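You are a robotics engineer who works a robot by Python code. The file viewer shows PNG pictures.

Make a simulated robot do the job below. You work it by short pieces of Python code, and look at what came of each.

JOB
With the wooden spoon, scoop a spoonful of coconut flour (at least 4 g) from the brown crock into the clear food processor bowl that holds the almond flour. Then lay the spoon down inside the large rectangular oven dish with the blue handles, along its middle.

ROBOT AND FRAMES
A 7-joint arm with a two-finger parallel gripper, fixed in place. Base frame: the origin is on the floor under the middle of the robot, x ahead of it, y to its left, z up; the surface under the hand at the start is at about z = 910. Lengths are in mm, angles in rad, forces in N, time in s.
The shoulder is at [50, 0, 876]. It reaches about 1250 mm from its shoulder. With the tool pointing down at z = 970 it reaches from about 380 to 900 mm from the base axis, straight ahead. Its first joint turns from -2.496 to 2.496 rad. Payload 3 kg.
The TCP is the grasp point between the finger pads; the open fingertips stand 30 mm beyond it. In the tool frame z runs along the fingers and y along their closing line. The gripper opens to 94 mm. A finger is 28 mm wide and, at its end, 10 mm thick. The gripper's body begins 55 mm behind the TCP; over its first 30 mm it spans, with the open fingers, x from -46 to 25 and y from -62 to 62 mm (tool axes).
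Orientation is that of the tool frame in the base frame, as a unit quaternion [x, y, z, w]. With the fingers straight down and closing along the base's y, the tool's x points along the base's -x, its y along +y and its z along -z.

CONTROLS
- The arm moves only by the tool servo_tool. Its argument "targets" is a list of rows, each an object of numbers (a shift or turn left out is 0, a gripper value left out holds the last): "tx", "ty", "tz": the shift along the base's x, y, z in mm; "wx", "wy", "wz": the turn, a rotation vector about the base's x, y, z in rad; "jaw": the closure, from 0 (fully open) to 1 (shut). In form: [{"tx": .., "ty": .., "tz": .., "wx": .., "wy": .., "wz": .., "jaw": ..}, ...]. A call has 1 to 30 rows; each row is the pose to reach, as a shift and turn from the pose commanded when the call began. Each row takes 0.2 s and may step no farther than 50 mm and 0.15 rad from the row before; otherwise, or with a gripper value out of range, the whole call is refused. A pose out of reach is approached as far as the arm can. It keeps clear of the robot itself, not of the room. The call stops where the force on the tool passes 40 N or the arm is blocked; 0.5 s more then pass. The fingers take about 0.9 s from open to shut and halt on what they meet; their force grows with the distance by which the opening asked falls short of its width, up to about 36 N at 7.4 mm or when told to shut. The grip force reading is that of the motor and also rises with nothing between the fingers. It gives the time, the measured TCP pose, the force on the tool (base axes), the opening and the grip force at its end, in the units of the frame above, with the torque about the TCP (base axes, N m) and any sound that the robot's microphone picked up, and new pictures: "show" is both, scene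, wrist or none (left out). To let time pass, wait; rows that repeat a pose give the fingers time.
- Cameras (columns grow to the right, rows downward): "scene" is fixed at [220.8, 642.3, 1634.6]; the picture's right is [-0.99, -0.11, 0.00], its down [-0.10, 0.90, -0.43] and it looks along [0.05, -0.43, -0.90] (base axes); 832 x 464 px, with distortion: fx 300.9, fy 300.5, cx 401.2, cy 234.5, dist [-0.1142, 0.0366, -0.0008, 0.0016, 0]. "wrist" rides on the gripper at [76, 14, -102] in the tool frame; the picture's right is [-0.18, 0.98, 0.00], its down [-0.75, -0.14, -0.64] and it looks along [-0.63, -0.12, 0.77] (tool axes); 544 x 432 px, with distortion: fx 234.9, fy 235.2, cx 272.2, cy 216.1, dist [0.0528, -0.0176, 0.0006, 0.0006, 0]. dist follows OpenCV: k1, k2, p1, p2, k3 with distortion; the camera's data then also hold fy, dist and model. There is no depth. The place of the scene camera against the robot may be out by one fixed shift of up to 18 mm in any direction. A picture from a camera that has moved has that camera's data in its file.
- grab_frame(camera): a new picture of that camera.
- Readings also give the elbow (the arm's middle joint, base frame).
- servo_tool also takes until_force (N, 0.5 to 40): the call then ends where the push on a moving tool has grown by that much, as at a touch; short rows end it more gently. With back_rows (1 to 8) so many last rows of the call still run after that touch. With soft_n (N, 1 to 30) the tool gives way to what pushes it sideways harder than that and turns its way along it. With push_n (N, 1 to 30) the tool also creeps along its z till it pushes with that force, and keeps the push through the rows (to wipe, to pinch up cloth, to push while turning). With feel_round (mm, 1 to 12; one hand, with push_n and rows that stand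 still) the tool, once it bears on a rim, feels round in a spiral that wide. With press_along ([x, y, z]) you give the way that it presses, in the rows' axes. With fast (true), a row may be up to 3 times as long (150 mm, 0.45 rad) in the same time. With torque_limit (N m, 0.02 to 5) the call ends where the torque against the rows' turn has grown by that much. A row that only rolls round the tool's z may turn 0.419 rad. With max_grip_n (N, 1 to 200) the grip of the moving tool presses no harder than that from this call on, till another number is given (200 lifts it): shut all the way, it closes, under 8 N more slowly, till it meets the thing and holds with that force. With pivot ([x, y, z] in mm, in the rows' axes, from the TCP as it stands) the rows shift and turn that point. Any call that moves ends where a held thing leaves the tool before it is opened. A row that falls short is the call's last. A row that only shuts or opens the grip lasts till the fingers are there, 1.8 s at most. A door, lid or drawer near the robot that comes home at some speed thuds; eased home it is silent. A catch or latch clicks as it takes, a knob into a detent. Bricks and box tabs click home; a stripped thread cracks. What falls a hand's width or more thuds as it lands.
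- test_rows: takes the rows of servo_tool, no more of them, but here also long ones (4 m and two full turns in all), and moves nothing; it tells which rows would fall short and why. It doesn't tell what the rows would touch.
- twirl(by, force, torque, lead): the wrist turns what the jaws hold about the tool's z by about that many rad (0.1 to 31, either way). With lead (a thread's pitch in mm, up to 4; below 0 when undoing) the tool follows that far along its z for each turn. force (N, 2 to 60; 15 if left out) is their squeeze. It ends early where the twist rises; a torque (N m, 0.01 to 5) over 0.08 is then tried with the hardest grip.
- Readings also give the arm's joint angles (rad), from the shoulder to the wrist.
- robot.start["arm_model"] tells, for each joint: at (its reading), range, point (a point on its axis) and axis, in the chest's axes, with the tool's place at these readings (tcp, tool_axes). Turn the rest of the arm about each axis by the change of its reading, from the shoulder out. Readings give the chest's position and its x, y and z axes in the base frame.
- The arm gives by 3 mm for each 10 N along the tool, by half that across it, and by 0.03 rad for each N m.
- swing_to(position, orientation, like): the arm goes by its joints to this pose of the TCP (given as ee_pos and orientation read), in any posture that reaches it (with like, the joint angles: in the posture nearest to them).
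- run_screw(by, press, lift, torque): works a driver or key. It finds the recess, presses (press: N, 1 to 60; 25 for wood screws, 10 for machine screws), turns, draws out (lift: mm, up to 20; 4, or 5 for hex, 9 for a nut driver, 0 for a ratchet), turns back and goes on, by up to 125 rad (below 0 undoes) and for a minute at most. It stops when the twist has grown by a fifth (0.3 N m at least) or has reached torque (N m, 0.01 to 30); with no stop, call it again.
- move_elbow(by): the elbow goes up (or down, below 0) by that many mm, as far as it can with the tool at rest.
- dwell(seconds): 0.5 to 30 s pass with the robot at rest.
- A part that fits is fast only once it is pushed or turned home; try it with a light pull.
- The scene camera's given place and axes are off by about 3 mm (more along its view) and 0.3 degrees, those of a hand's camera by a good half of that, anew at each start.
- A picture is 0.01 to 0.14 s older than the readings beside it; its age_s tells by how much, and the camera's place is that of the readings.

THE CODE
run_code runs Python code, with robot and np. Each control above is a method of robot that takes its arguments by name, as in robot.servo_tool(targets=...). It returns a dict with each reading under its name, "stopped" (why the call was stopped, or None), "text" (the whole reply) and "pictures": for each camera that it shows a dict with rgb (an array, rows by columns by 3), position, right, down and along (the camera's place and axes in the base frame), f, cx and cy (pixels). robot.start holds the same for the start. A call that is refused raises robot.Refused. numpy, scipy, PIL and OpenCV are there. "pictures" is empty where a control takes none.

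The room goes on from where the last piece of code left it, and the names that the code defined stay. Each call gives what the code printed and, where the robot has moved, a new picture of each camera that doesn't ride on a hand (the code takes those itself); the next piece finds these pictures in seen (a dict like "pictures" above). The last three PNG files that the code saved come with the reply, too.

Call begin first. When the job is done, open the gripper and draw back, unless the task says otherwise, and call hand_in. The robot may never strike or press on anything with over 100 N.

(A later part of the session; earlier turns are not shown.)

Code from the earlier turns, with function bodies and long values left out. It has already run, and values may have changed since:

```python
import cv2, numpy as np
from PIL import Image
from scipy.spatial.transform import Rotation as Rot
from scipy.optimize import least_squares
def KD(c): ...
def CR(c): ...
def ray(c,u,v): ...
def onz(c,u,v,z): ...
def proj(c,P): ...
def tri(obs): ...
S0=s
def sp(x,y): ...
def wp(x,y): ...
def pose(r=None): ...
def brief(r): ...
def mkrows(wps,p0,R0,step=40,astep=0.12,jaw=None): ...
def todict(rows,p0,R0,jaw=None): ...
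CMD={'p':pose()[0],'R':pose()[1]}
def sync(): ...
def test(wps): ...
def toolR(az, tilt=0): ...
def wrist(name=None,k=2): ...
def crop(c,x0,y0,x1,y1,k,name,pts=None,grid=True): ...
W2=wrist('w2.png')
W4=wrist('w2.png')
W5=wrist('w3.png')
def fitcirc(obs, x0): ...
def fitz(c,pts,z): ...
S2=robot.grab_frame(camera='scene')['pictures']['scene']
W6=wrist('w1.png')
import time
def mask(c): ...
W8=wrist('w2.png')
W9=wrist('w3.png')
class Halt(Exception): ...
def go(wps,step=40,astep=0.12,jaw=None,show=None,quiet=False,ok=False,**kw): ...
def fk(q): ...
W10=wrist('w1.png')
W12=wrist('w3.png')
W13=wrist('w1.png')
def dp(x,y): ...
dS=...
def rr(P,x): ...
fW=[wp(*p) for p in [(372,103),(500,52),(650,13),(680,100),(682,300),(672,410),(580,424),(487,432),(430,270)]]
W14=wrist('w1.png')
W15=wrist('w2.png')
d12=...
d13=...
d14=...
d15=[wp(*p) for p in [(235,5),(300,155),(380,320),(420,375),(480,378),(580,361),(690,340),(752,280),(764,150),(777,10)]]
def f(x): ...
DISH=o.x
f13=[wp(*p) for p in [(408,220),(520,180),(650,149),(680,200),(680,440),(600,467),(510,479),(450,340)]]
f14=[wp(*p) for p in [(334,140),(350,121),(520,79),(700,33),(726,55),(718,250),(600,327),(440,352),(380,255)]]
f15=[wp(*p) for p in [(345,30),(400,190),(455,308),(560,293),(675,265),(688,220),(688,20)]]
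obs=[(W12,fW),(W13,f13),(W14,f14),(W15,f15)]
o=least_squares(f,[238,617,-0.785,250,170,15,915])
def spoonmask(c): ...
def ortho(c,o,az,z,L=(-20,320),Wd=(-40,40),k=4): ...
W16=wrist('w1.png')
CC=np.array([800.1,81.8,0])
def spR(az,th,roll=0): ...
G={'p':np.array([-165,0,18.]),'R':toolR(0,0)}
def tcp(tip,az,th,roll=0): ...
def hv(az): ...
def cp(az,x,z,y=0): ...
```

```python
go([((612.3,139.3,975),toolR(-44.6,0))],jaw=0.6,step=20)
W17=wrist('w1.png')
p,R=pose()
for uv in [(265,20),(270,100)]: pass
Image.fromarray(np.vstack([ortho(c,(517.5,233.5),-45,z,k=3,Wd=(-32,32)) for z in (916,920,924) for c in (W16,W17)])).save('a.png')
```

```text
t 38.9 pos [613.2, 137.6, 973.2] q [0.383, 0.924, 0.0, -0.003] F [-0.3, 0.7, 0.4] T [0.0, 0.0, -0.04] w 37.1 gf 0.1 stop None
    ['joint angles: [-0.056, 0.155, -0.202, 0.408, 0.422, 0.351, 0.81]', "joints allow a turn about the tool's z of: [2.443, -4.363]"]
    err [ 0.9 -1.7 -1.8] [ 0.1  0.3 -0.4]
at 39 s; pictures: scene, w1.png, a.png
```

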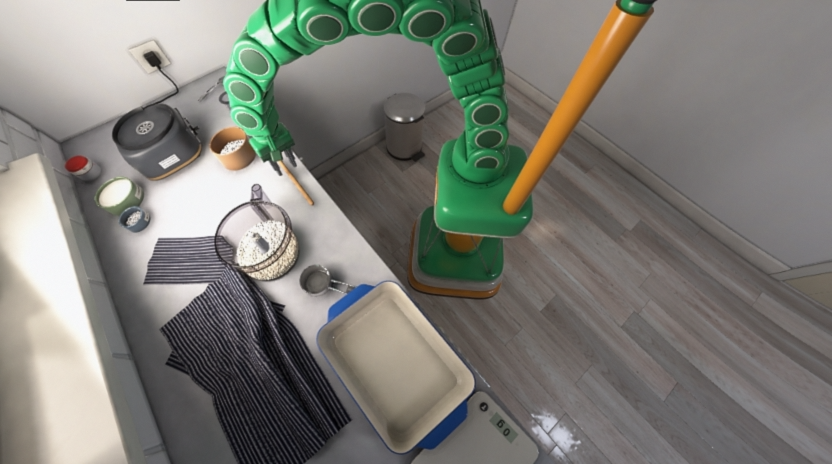

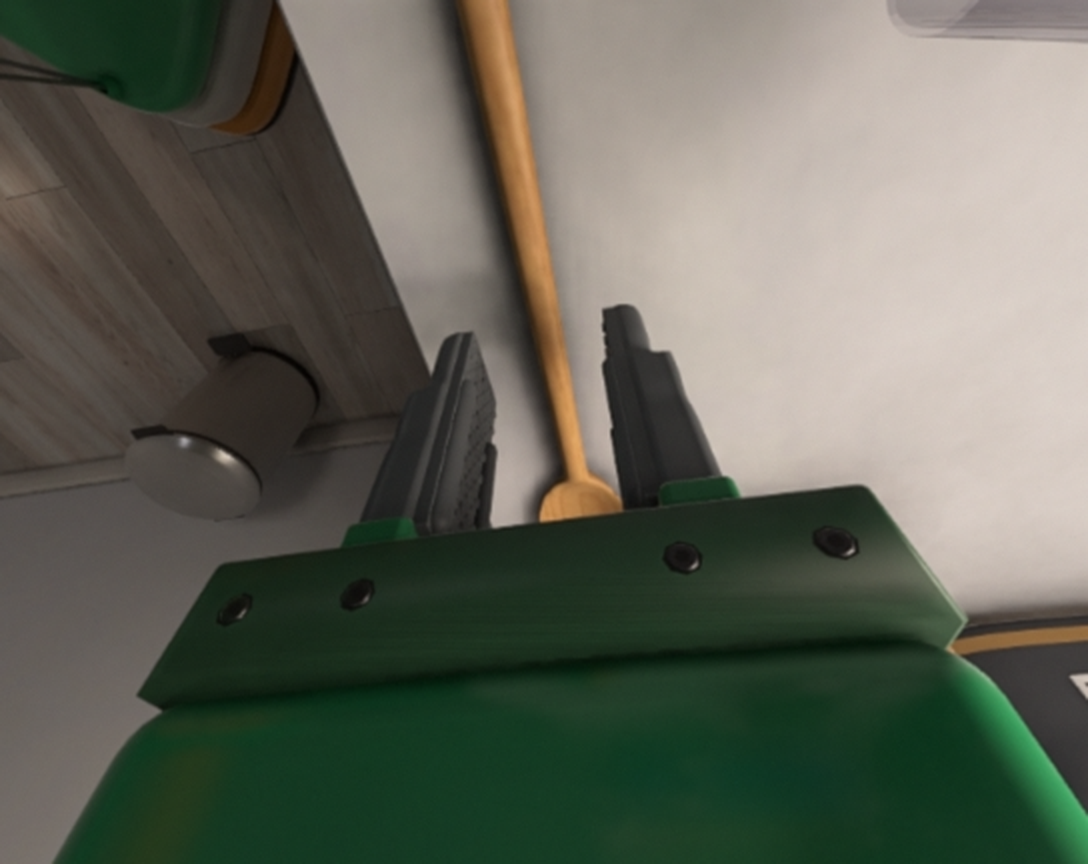

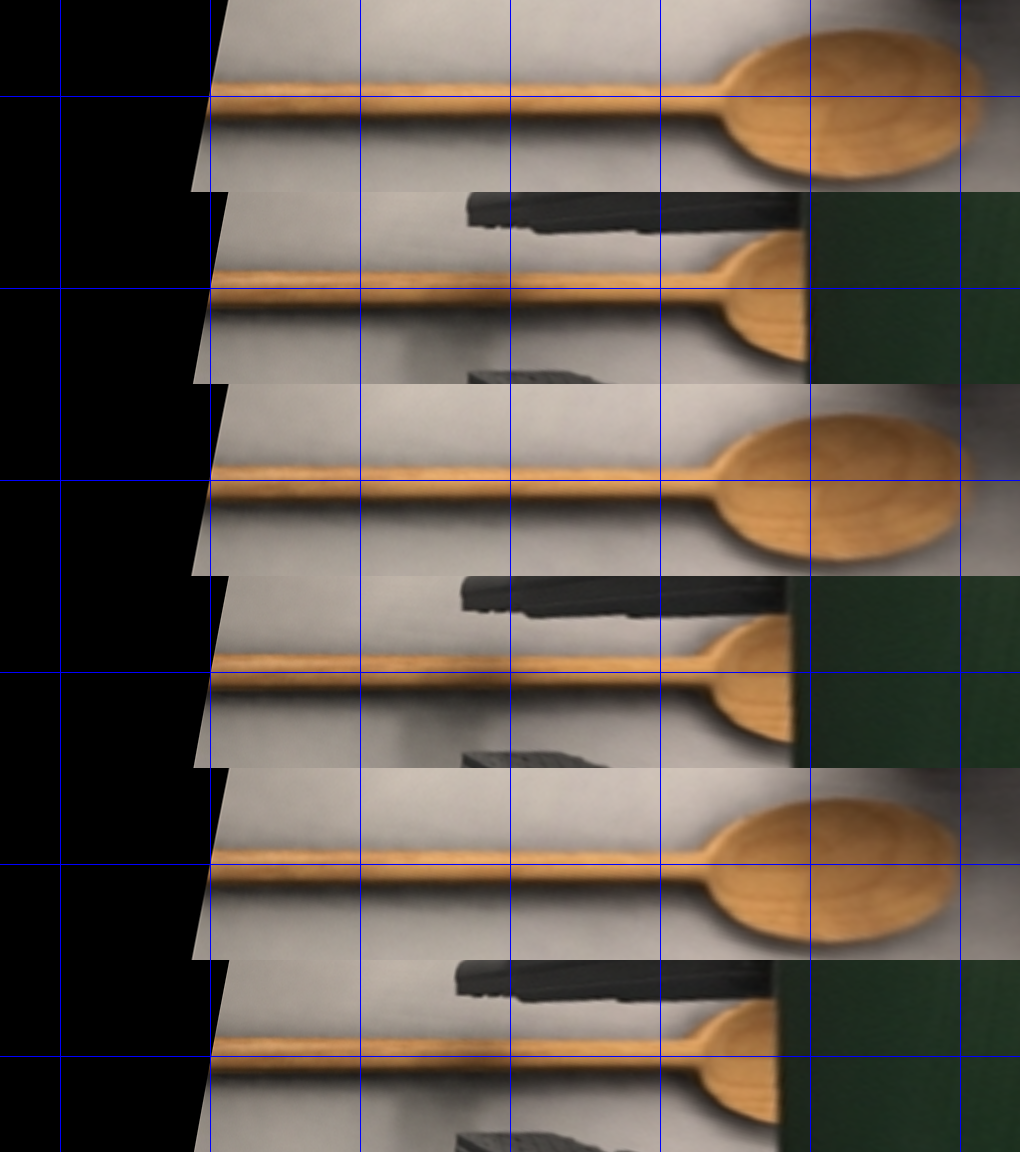

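```python
go([((612.3,139.3,952),toolR(-44.6,0))],step=10)
r=go([((612.3,139.3,934),toolR(-44.6,0))],step=1,until_force=2.5,ok=True)
W18=wrist('w1.png')
```

```text
t 39.8 pos [612.8, 137.5, 951.7] q [0.383, 0.924, -0.001, -0.004] F [0.8, 0.3, -0.1] T [0.02, -0.01, 0.0] w 37.1 gf 0.0 stop None
    ['joint angles: [-0.066, 0.164, -0.201, 0.417, 0.428, 0.332, 0.805]', "joints allow a turn about the tool's z of: [2.443, -4.363]"]
    err [ 0.5 -1.8 -0.3] [ 0.1  0.5 -0.4]
t 43.0 pos [613.8, 138.7, 939.3] q [0.383, 0.924, -0.001, -0.003] F [0.6, 0.1, 0.7] T [-0.02, -0.03, -0.03] w 37.1 gf 0.4 stop stopped in row 14: the force on the tool changed by as much as was asked; the commanded pose now lies on the row's line, as far along as the tool got
    ['joint angles: [-0.072, 0.169, -0.199, 0.422, 0.429, 0.321, 0.801]', "joints allow a turn about the tool's z of: [2.443, -4.363]", "stopped in row 14: the force on the tool changed by as much as was asked; the commanded pose now lies on the row's line, as far along as the tool got"]
at 43 s; pictures: scene, w1.png
```

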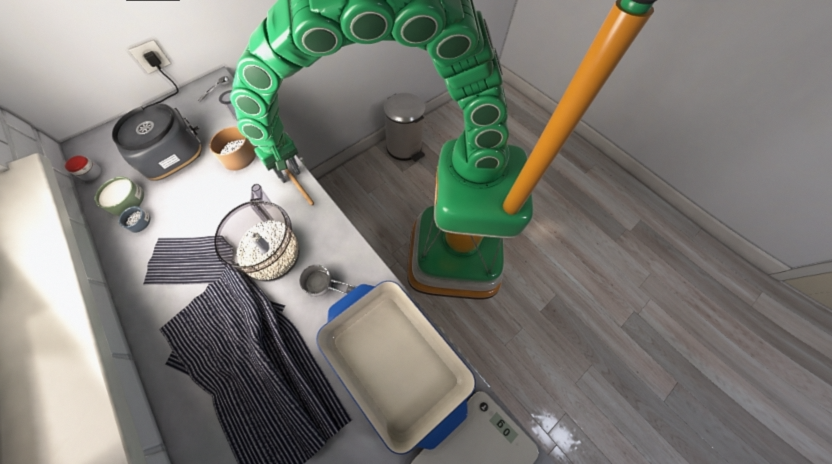

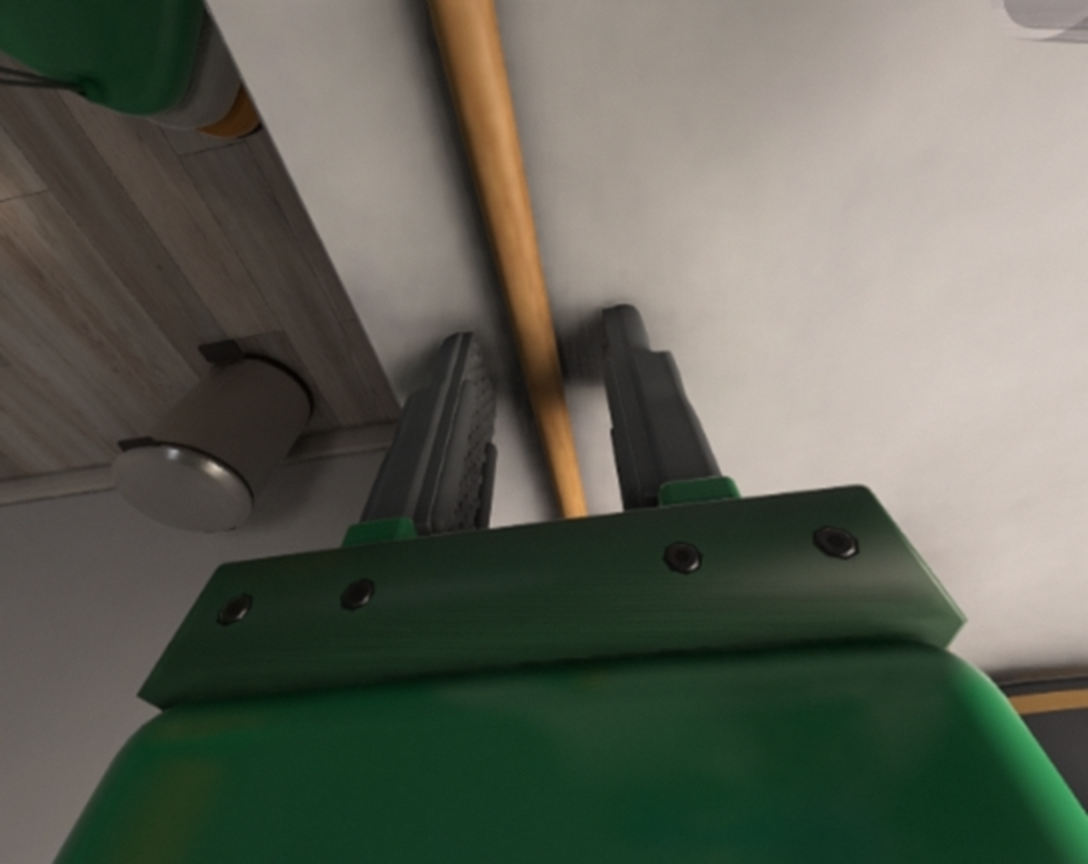

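```python
CMD['p']=np.array([612.3,139.3,939.3]);CMD['R']=toolR(-44.6,0)
P=(612.0,139.0,940.5)
go([(P,toolR(-44.6,0))])
r=go([(P,toolR(-44.6,0))]*3,jaw=1.0,max_grip_n=7)
r=go([(P,toolR(-44.6,0))]*4,jaw=1.0,max_grip_n=200)
RG=r
W19=wrist('w1.png')
```

```text
t 43.5 pos [614.3, 138.1, 940.4] q [0.383, 0.924, -0.001, -0.003] F [0.6, 0.1, 0.1] T [-0.03, -0.01, 0.04] w 37.1 gf 0.1 stop None
    ['joint angles: [-0.072, 0.169, -0.199, 0.422, 0.429, 0.321, 0.801]', "joints allow a turn about the tool's z of: [2.443, -4.363]"]
    err [ 2.3 -0.9 -0.1] [ 0.   0.4 -0.4]
t 46.1 pos [614.1, 137.7, 940.3] q [0.383, 0.924, -0.001, -0.004] F [0.5, -0.4, 0.4] T [0.0, 0.03, 0.02] w 10.5 gf 14.6 stop None
    ['mean force: [0.0, -0.12, 0.13]', 'joint angles: [-0.072, 0.169, -0.199, 0.422, 0.428, 0.321, 0.801]', "joints allow a turn about the tool's z of: [2.443, -4.363]"]
    err [ 2.1 -1.3 -0.2] [ 0.1  0.5 -0.4]
t 47.0 pos [613.9, 137.7, 940.3] q [0.383, 0.924, 0.001, -0.001] F [0.2, -0.3, 1.5] T [0.05, 0.06, 0.0] w 10.5 gf 32.7 stop None
    ['mean force: [0.29, -0.36, 0.78]', 'joint angles: [-0.073, 0.168, -0.197, 0.424, 0.429, 0.318, 0.798]', "joints allow a turn about the tool's z of: [2.443, -4.363]"]
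    err [ 1.9 -1.3 -0.2] [ 0.1  0.1 -0.4]
at 47 s; pictures: scene, w1.png
```

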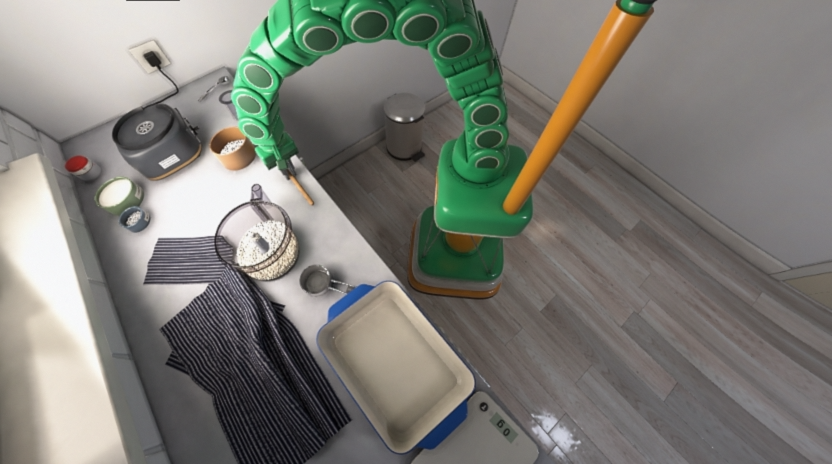

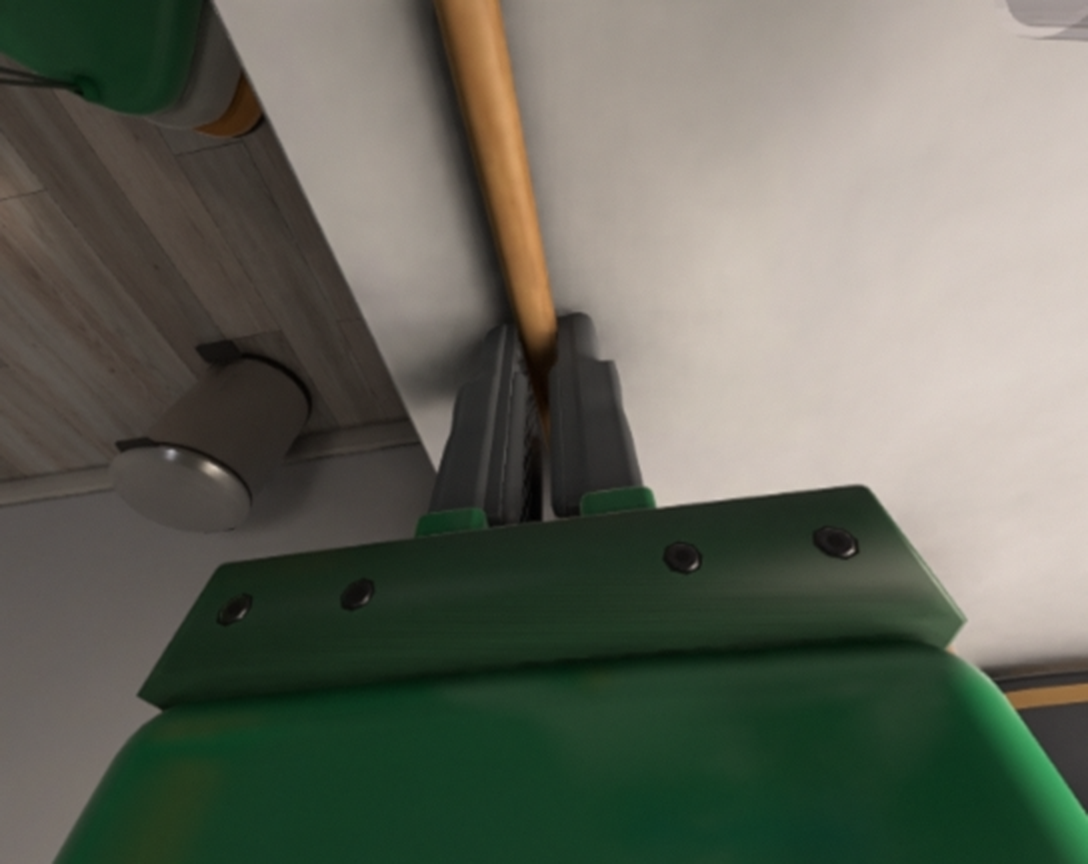

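```python
pg,Rg=pose(RG)
Rsp=spR(-45,0)
G={'p':np.array([-164.0,0,16.8]),'R':toolR(0,0)}
go([((612,139,960),toolR(-44.6,0))],step=7)
go([((612,139,1090),toolR(-44.6,0))],step=25)
W20=wrist('w1.png')
def spoonpose(r=None):
    p,R=pose(r);Rs=R*G['R'].inv();return p-Rs.apply(G['p']),Rs
def spoonpts(n=24):
    t=np.linspace(0,2*np.pi,n,endpoint=False)
    return np.r_[np.c_[-42.5+42.5*np.cos(t),24.5*np.sin(t),0*t],[[-s,0,-3-(s-85)*0.025] for s in range(100,301,25)]]
def scene(): return robot.grab_frame(camera='scene')['pictures']['scene']
def look(name='s.png',half=50,k=8,ov=True,c=None):
    c=c or scene();tp,Rs=spoonpose();P=tp+Rs.apply(spoonpts());uv=proj(c,P)
    u,v=proj(c,tp+Rs.apply([-42,0,0]))[0].astype(int)
    x0,y0=max(0,u-half),max(0,v-half)
    a=crop(c,x0,y0,x0+2*half,y0+2*half,k,None);b=crop(c,x0,y0,x0+2*half,y0+2*half,k,None,pts=uv)
    Image.fromarray(np.hstack([a,b]) if ov else a).save(name);return c
go([tcp((640,330,1110),-70,0)])
look()
```

```text
t 48.1 pos [613.1, 138.4, 960.9] q [0.383, 0.924, 0.002, 0.0] F [-0.5, 0.5, 1.0] T [0.01, -0.01, 0.04] w 10.5 gf 32.7 stop None
    ['joint angles: [-0.066, 0.159, -0.201, 0.417, 0.426, 0.335, 0.806]', "joints allow a turn about the tool's z of: [2.443, -4.363]"]
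    err [ 1.1 -0.6  0.9] [ 0.2 -0.1 -0.4]
t 49.7 pos [612.1, 136.1, 1091.6] q [0.383, 0.924, -0.001, -0.003] F [-0.1, -0.4, -0.3] T [0.0, -0.02, 0.03] w 10.5 gf 32.6 stop None
    ['joint angles: [0.002, 0.124, -0.204, 0.349, 0.389, 0.456, 0.853]', "joints allow a turn about the tool's z of: [2.269, -4.363]"]
    err [ 0.1 -2.9  1.6] [ 0.   0.4 -0.4]
t 52.0 pos [583.7, 482.8, 1127.4] q [0.579, 0.816, 0.001, -0.003] F [0.3, -0.4, -0.6] T [0.01, -0.01, -0.02] w 10.5 gf 33.0 stop None
    ['joint angles: [-0.166, 0.271, -0.326, 0.077, 0.459, 0.625, 2.053]', "joints allow a turn about the tool's z of: [0.873, -5.061]"]
    err [-0.2 -1.3  0.6] [ 0.3  0.2 -0.7]
at 52 s; pictures: scene, w1.png, s.png
```

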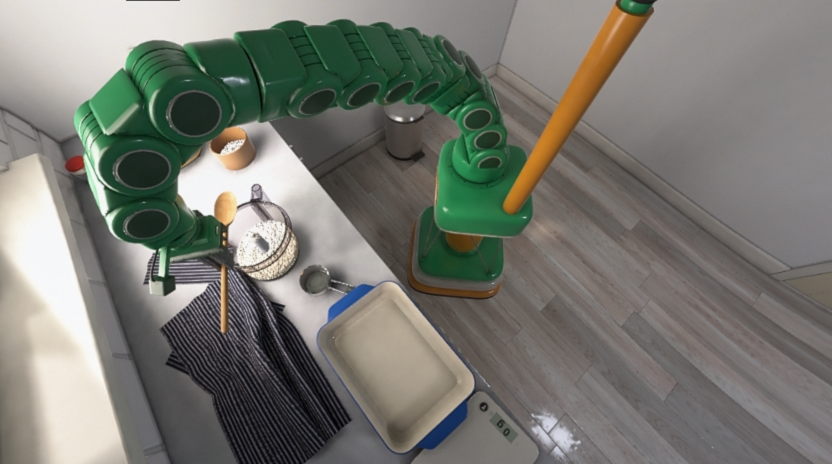

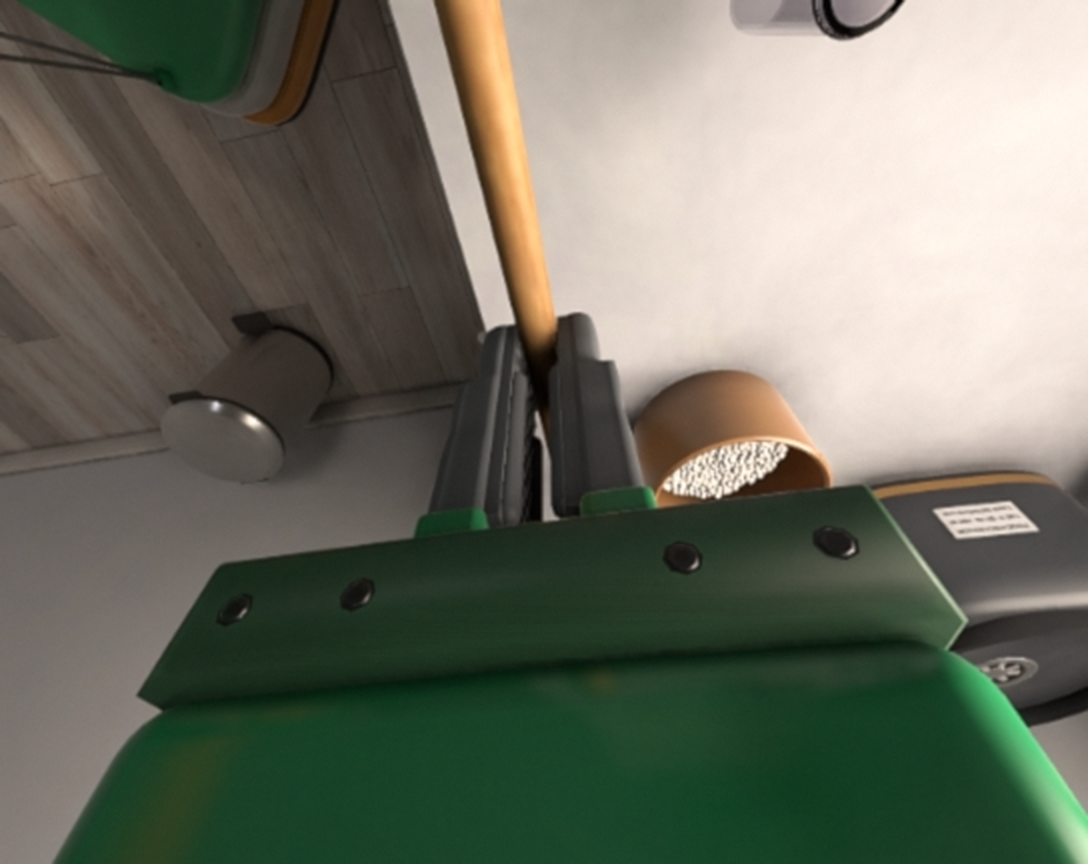

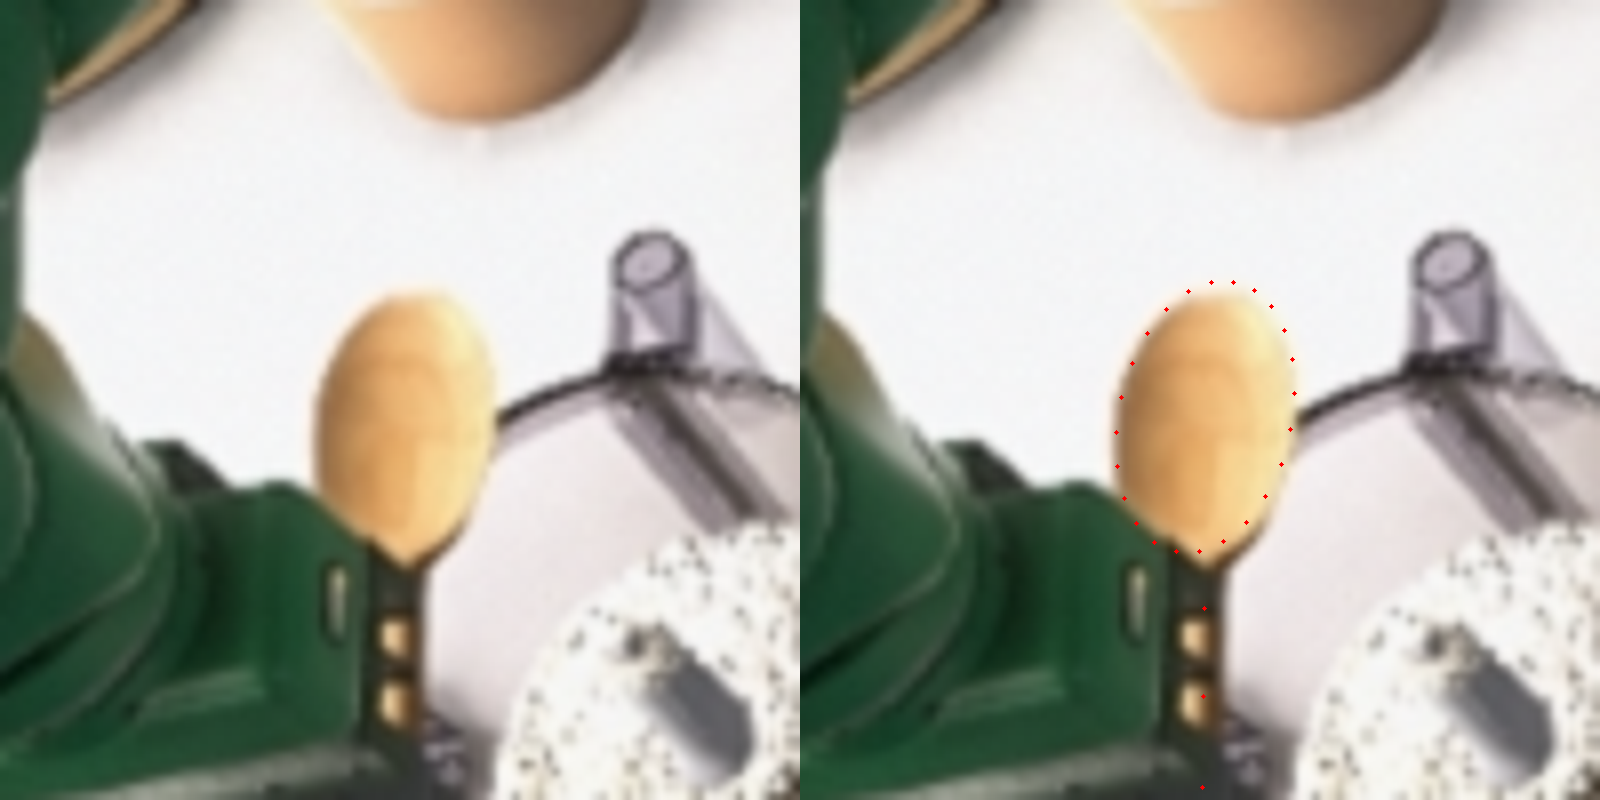

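```python
def spoonsurf():
    P=[]
    for rho in np.linspace(0,1,12):
        t=np.linspace(0,2*np.pi,60,endpoint=False)
        rr_=np.sin(rho*np.pi/2)
        P.append(np.c_[-42.5+42.5*rr_*np.cos(t),24.5*rr_*np.sin(t),-14*np.sqrt(max(0,1-rr_**2))**1.3+0*t])
    for s_ in np.arange(80,200,2.):
        t=np.linspace(0,2*np.pi,12,endpoint=False)
        P.append(np.c_[-s_+0*t,5.3*np.cos(t),-3-(s_-85)*0.025+5.3*np.sin(t)])
    return np.vstack(P)
SS=spoonsurf()
ZR=988.3
def clear(x,z,th,y=0,roll=0):
    P=spR(0,th,roll).apply(SS)+[x,y,z];r=np.hypot(P[:,0],P[:,1]);zz=P[:,2]
    ri=50.3+(zz.clip(915,ZR)-939)*(51.8-50.3)/49
    dr=np.maximum(ri-r,r-55.5);dz=zz-ZR
    d=np.where(dz>0,np.hypot(np.maximum(dr,0),dz),dr)
    near=P[:,0]<0
    return (d[near].min() if near.any() else 99),(d[~near].min() if (~near).any() else 99),zz.min()
def minth(x,z,m=3):
    for th in np.arange(-5,85,0.5):
        if clear(x,z,th)[0]>=m: return th
for x in (-15,-10,-5,0,10,20,30,40,44,47): 
    th=minth(x,921);print(x,th,np.array(clear(x,921,th)))
for z in range(921,1010,8):
    th=minth(48,z);print(z,th,np.array(clear(48,z,th)))
AZ=-75
test([tcp(cp(AZ,0,1090),AZ,0),tcp(cp(AZ,0,1030),AZ,30),tcp(cp(AZ,-5,1000),AZ,66),tcp(cp(AZ,-5,920),AZ,66),tcp(cp(AZ,48,920),AZ,38),tcp(cp(AZ,48,990),AZ,5),tcp(cp(AZ,48,1070),AZ,0)])
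```

```text
-15 70.0 [  3.5  99.  921. ]
-10 66.0 [  3.   99.  920.9]
-5 63.0 [  3.   99.  920.9]
0 60.5 [  3.7  49.7 920.8]
10 55.0 [  3.7  31.8 920.7]
20 50.0 [  3.1  27.1 920.6]
30 46.0 [  3.4  19.7 920.4]
40 42.5 [  3.5   9.7 920.2]
44 41.0 [  3.    5.7 920.1]
47 40.5 [  4.    2.7 920.1]
921 40.0 [  3.4   1.7 920. ]
929 37.0 [  3.7   2.  927.7]
937 33.5 [  3.4   2.2 935.4]
945 30.0 [  3.5   2.5 942.9]
953 26.0 [  3.3   2.7 950.3]
961 22.0 [  3.4   3.  957.4]
969 17.5 [  3.1   3.2 964.1]
977 13.5 [  3.7   3.5 970.7]
985 9.0 [  3.8   3.7 976.7]
993 4.0 [  3.    5.6 981.8]
1001 -0.5 [  3.   11.2 986.6]
1009 -4.5 [  3.8  17.1 982.4]
every row is in reach
at 52 s; pictures: scene
```

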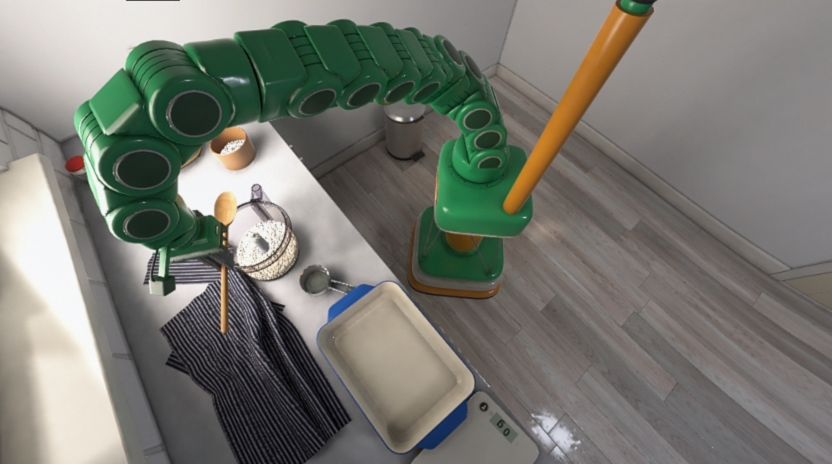

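```python
def spath(keys,n=None,step=6,astep=2.5):
    # keys: (tip xyz, az, th, roll) interpolated in spoon space
    out=[]
    for a,b in zip(keys[:-1],keys[1:]):
        A=np.r_[a[0],a[1:]];B=np.r_[b[0],b[1:]]
        m=max(1,int(np.ceil(np.linalg.norm(B[:3]-A[:3])/step)),int(np.ceil(np.abs(B[3:]-A[3:]).max()/astep)))
        for i in range(1,m+1):
            X=A+(B-A)*i/m;p,R=tcp(X[:3],*X[3:]);out.append((p+OFF['p'],OFF['R']*R))
    return out
OFF={'p':np.zeros(3),'R':Rot.identity()}
def rel():
    tp,Rs=spoonpose();d=tp-CC;e=Rs.as_euler('ZYX',degrees=True)
    print('   tip x,y,z',np.array([d@hv(AZ),d@hv(AZ+90),tp[2]]),'az,th,roll',e);return np.array([d@hv(AZ),d@hv(AZ+90),tp[2]]),e
t0=time.time()
go([tcp((740,200,1100),-75,0),tcp(cp(AZ,0,1070),AZ,0)]);rel()
Wa=wrist('w1.png')
go(spath([(cp(AZ,0,1070),AZ,0,0),(cp(AZ,0,1030),AZ,30,0),(cp(AZ,0,1000),AZ,64,0)],step=15,astep=4));rel()
c=look()
t=np.linspace(0,2*np.pi,24);ring=CC+np.c_[55.4*np.cos(t),55.4*np.sin(t),ZR+0*t]
a=crop(c,195,105,275,185,9,None,pts=proj(c,ring));b=crop(S2,195,105,275,185,9,None,pts=proj(S2,ring));Image.fromarray(np.hstack([a,b])).save('a.png')
print(time.time()-t0)
```

```text
t 54.2 pos [757.7, 238.9, 1087.4] q [0.612, 0.791, 0.0, -0.002] F [-0.5, 0.2, -0.2] T [-0.01, 0.0, 0.0] w 10.5 gf 33.0 stop None
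    ['joint angles: [0.016, 0.297, -0.209, 0.108, 0.267, 0.59, 1.686]', "joints allow a turn about the tool's z of: [1.222, -4.887]"]
    err [ 0.  -1.3  0.6] [ 0.1  0.2 -0.5]
   tip x,y,z [   1.2   -1.6 1070.1] az,th,roll [-75.5   0.2  -0.1]
t 57.9 pos [787.3, 136.3, 1155.8] q [0.517, 0.671, 0.319, -0.425] F [0.0, 0.4, -0.8] T [0.02, 0.0, -0.01] w 10.5 gf 32.9 stop None
    ['joint angles: [-0.007, 0.368, 0.133, 0.086, 0.991, 0.693, 1.45]', "joints allow a turn about the tool's z of: [1.571, -4.363]"]
    err [ 1.9 -0.4  1. ] [0.  0.7 0.2]
   tip x,y,z [   0.3    0.2 1000.8] az,th,roll [-76.2  64.2  -1.5]
15.839781284332275
at 58 s; pictures: scene, w1.png, s.png, a.png
```

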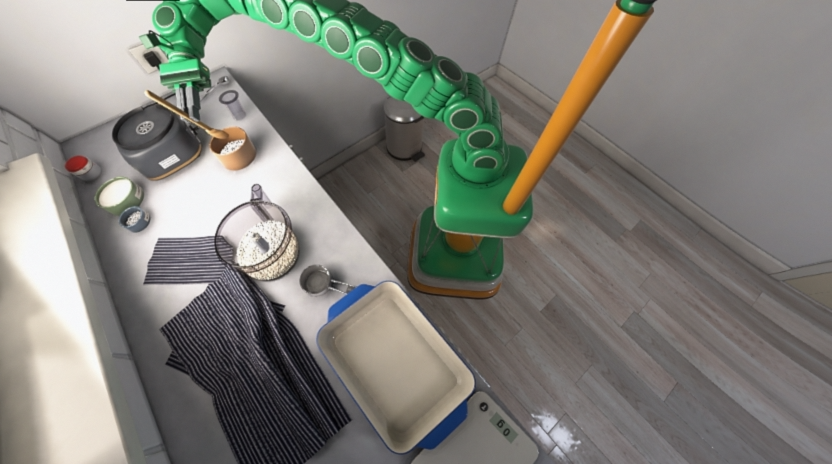

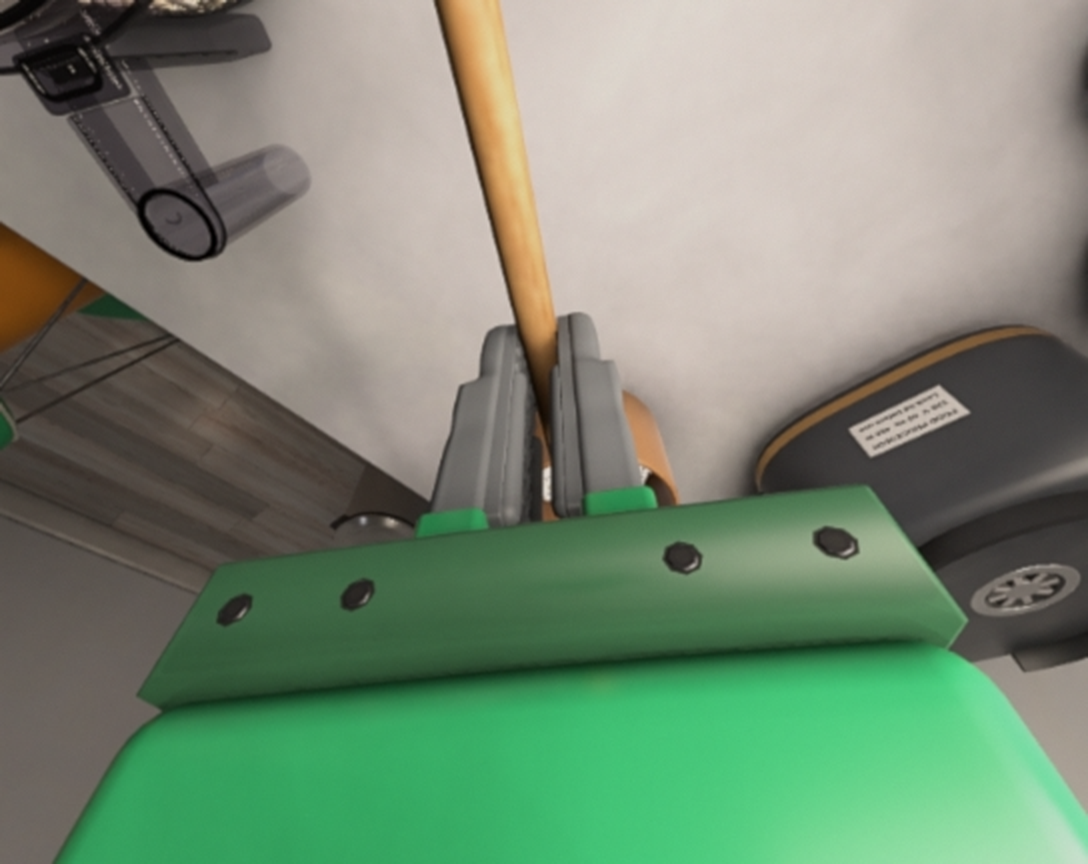

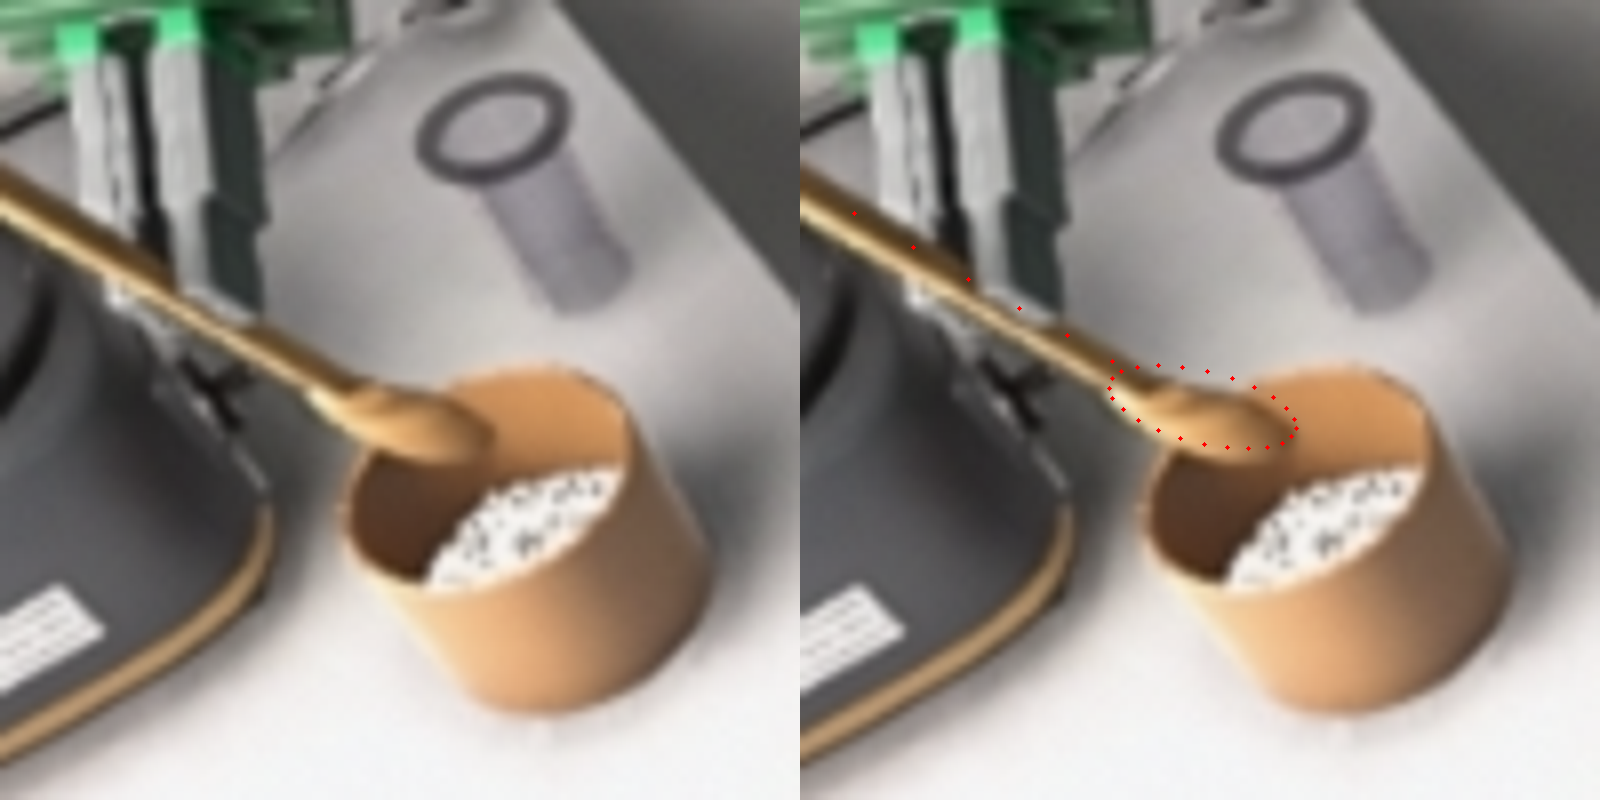

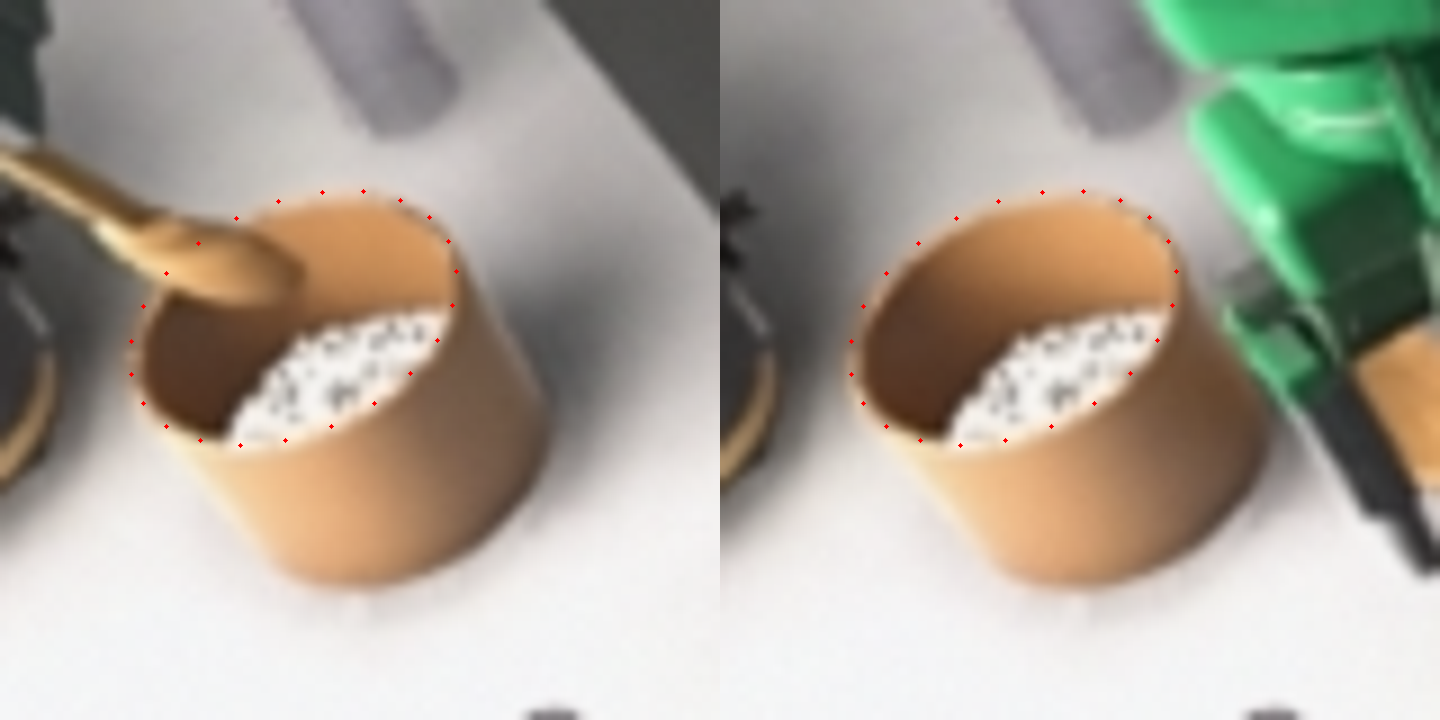

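```python
Sc=c
def corr(c,x):
    d=dict(c);Q=Rot.from_rotvec(np.array(x[3:6])/1000)
    d['position']=np.array(c['position'])+x[:3]
    for k in('right','down','along'): d[k]=Q.apply(c[k])
    return d
# crock rim outer edge in S2 crop (9x, origin 195,105), bowl rim in S0
ck=[(195+(x-720+.5)/9-.5,105+(y+.5)/9-.5) for x,y in [(847,365),(880,285),(950,228),(1070,193),(1150,215),(1181,280),(1150,372),(1060,435),(960,458),(875,425)]]
bw=[sp(*p) for p in [(619,650),(650,560),(720,503),(800,485),(880,515),(910,590),(880,675),(810,733),(720,750),(650,720)]]
def f(x):
    c=corr(S0,x);e=[]
    P=np.array([onz(c,u,v,ZR) for u,v in ck]);e+=list(np.hypot(*(P[:,:2]-CC[:2]).T)-55.4)
    P=np.array([onz(c,u,v,1044.8) for u,v in bw]);e+=list(np.hypot(*(P[:,:2]-[592.1,388]).T)-81.4)
    P=np.array([onz(c,u,v,975) for u,v in dS]);e+=list(rr(P,DISH)-4)
    for uv,Pt in ((sp(1012,500),(517.5,233.5,915)),(sp(868,315),(669.6,81.5,923))):
        e+=list(onz(c,*uv,Pt[2])[:2]-Pt[:2])
    e+=list(x[:3]/10)+list(x[3:]/5)
    return np.array(e)
o=least_squares(f,np.zeros(6));print(o.x,o.fun);SX=o.x
_scene=scene
def scene(): return corr(robot.grab_frame(camera='scene')['pictures']['scene'],SX)
c=scene()
p,R=pose();tp,Rs=spoonpose()
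fp=p+R.apply([[x,y,z] for x in(-14,14) for y in(-15,-5,5,15) for z in(30,)]+[[x,y,-55] for x in(-46,25) for y in(-62,62)])
P=np.vstack([tp+Rs.apply(spoonpts()),fp,ring])
Image.fromarray(np.hstack([crop(c,135,50,270,185,6,None),crop(c,135,50,270,185,6,None,pts=proj(c,P))])).save('a.png')
Wb=wrist('w1.png')
```

```text
[ 9.8 -6.7 -1.8  0.   4.5 -1.2] [ 0.8  0.9  0.7  2.1  2.2  0.3  2.1  0.8  1.1 -0.2  2.6  1.4  0.1 -0.1  1.5  2.1  2.5  2.2  1.8  2.3  0.5  1.6  0.6  1.8 -0.6 -0.7  0.6 -0.8 -2.8
  1.8  3.   2.6 -0.4 -0.1  2.1  0.1  1.9 -2.3 -1.5  3.8  1.  -0.7 -0.2  0.   0.9 -0.2]
at 58 s; pictures: a.png, w1.png
```

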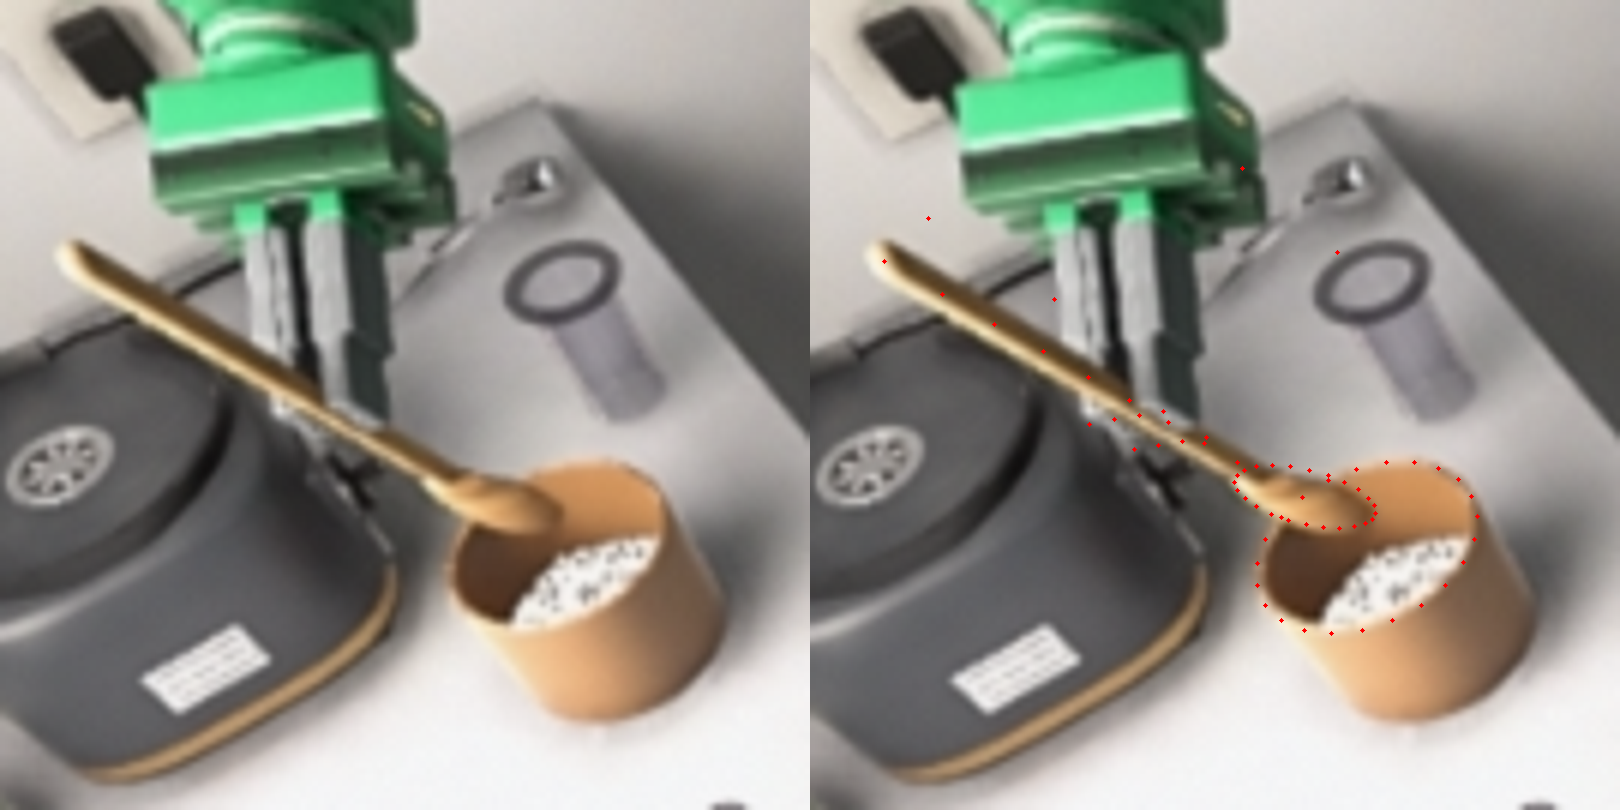

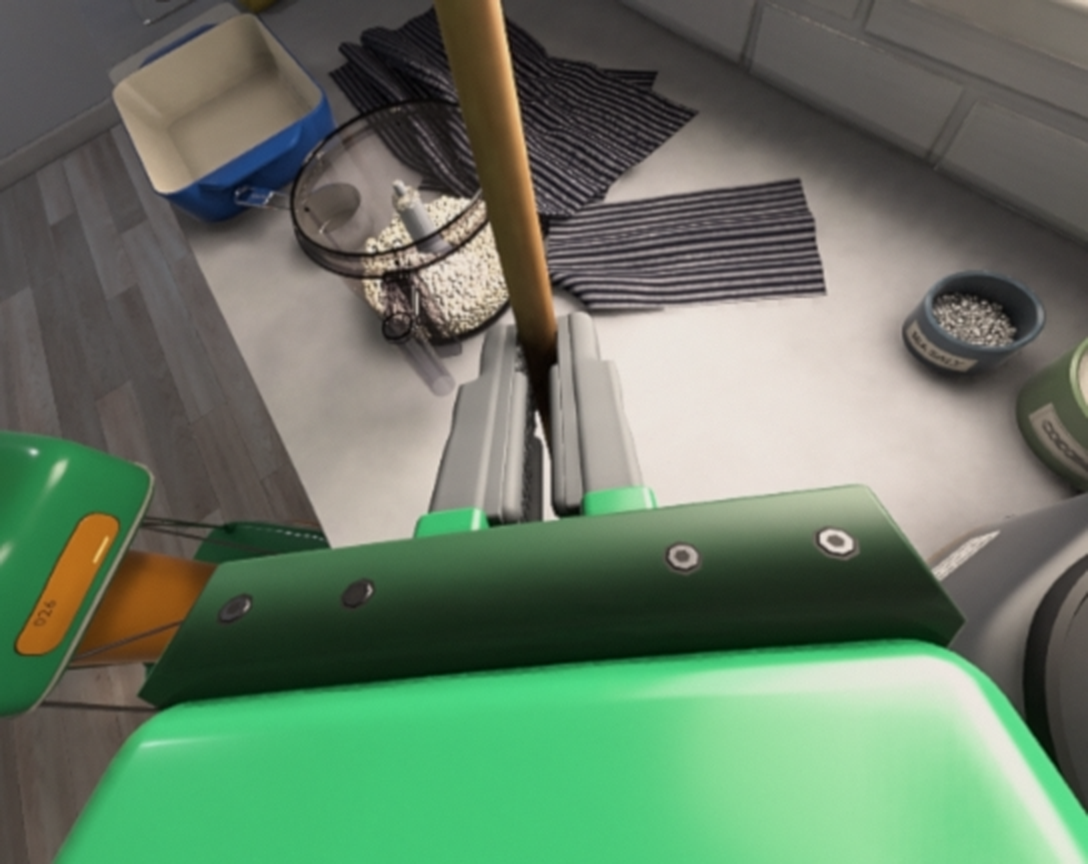

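```python
t0=time.time()
go(spath([(cp(AZ,0,1000),AZ,64,0),(cp(AZ,0,945),AZ,64,0)],step=5),until_force=2.5);rel()
go(spath([(cp(AZ,0,945),AZ,64,0),(cp(AZ,0,932),AZ,64,0)],step=2),until_force=2.5);rel()
go(spath([(cp(AZ,0,932),AZ,64,0),(cp(AZ,0,923),AZ,64,0)],step=1.5),until_force=2.5);rel()
look();print(time.time()-t0)
```

```text
t 60.5 pos [786.7, 135.1, 1099.7] q [0.519, 0.672, 0.318, -0.422] F [0.1, 0.6, -0.9] T [0.0, -0.04, 0.01] w 10.5 gf 32.5 stop None
    ['joint angles: [0.077, 0.367, 0.075, 0.127, 0.983, 0.658, 1.318]', "joints allow a turn about the tool's z of: [1.571, -4.887]"]
    err [ 1.3 -1.6 -0.1] [-0.4  0.5  0. ]
   tip x,y,z [  2.4  -0.8 945.2] az,th,roll [-76.2  63.8  -1.4]
t 62.4 pos [785.7, 135.5, 1088.1] q [0.519, 0.672, 0.318, -0.422] F [0.3, 0.5, -0.4] T [-0.01, 0.01, -0.03] w 10.5 gf 32.7 stop None
    ['joint angles: [0.079, 0.367, 0.073, 0.136, 0.974, 0.651, 1.29]', "joints allow a turn about the tool's z of: [1.571, -4.887]"]
    err [ 0.3 -1.2  1.3] [-0.4  0.5  0. ]
   tip x,y,z [  1.8  -1.6 933.6] az,th,roll [-76.2  63.8  -1.4]
t 64.0 pos [787.8, 135.0, 1079.5] q [0.519, 0.671, 0.319, -0.422] F [-0.2, -0.3, -0.6] T [-0.06, 0.03, -0.01] w 10.5 gf 32.8 stop None
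    ['joint angles: [0.08, 0.368, 0.073, 0.14, 0.969, 0.648, 1.274]', "joints allow a turn about the tool's z of: [1.571, -4.887]"]
    err [ 2.4 -1.7  1.7] [-0.2  0.5 -0.1]
   tip x,y,z [  2.5   0.3 924.8] az,th,roll [-76.2  63.9  -1.3]
17.205724716186523
at 64 s; pictures: scene, s.png
```

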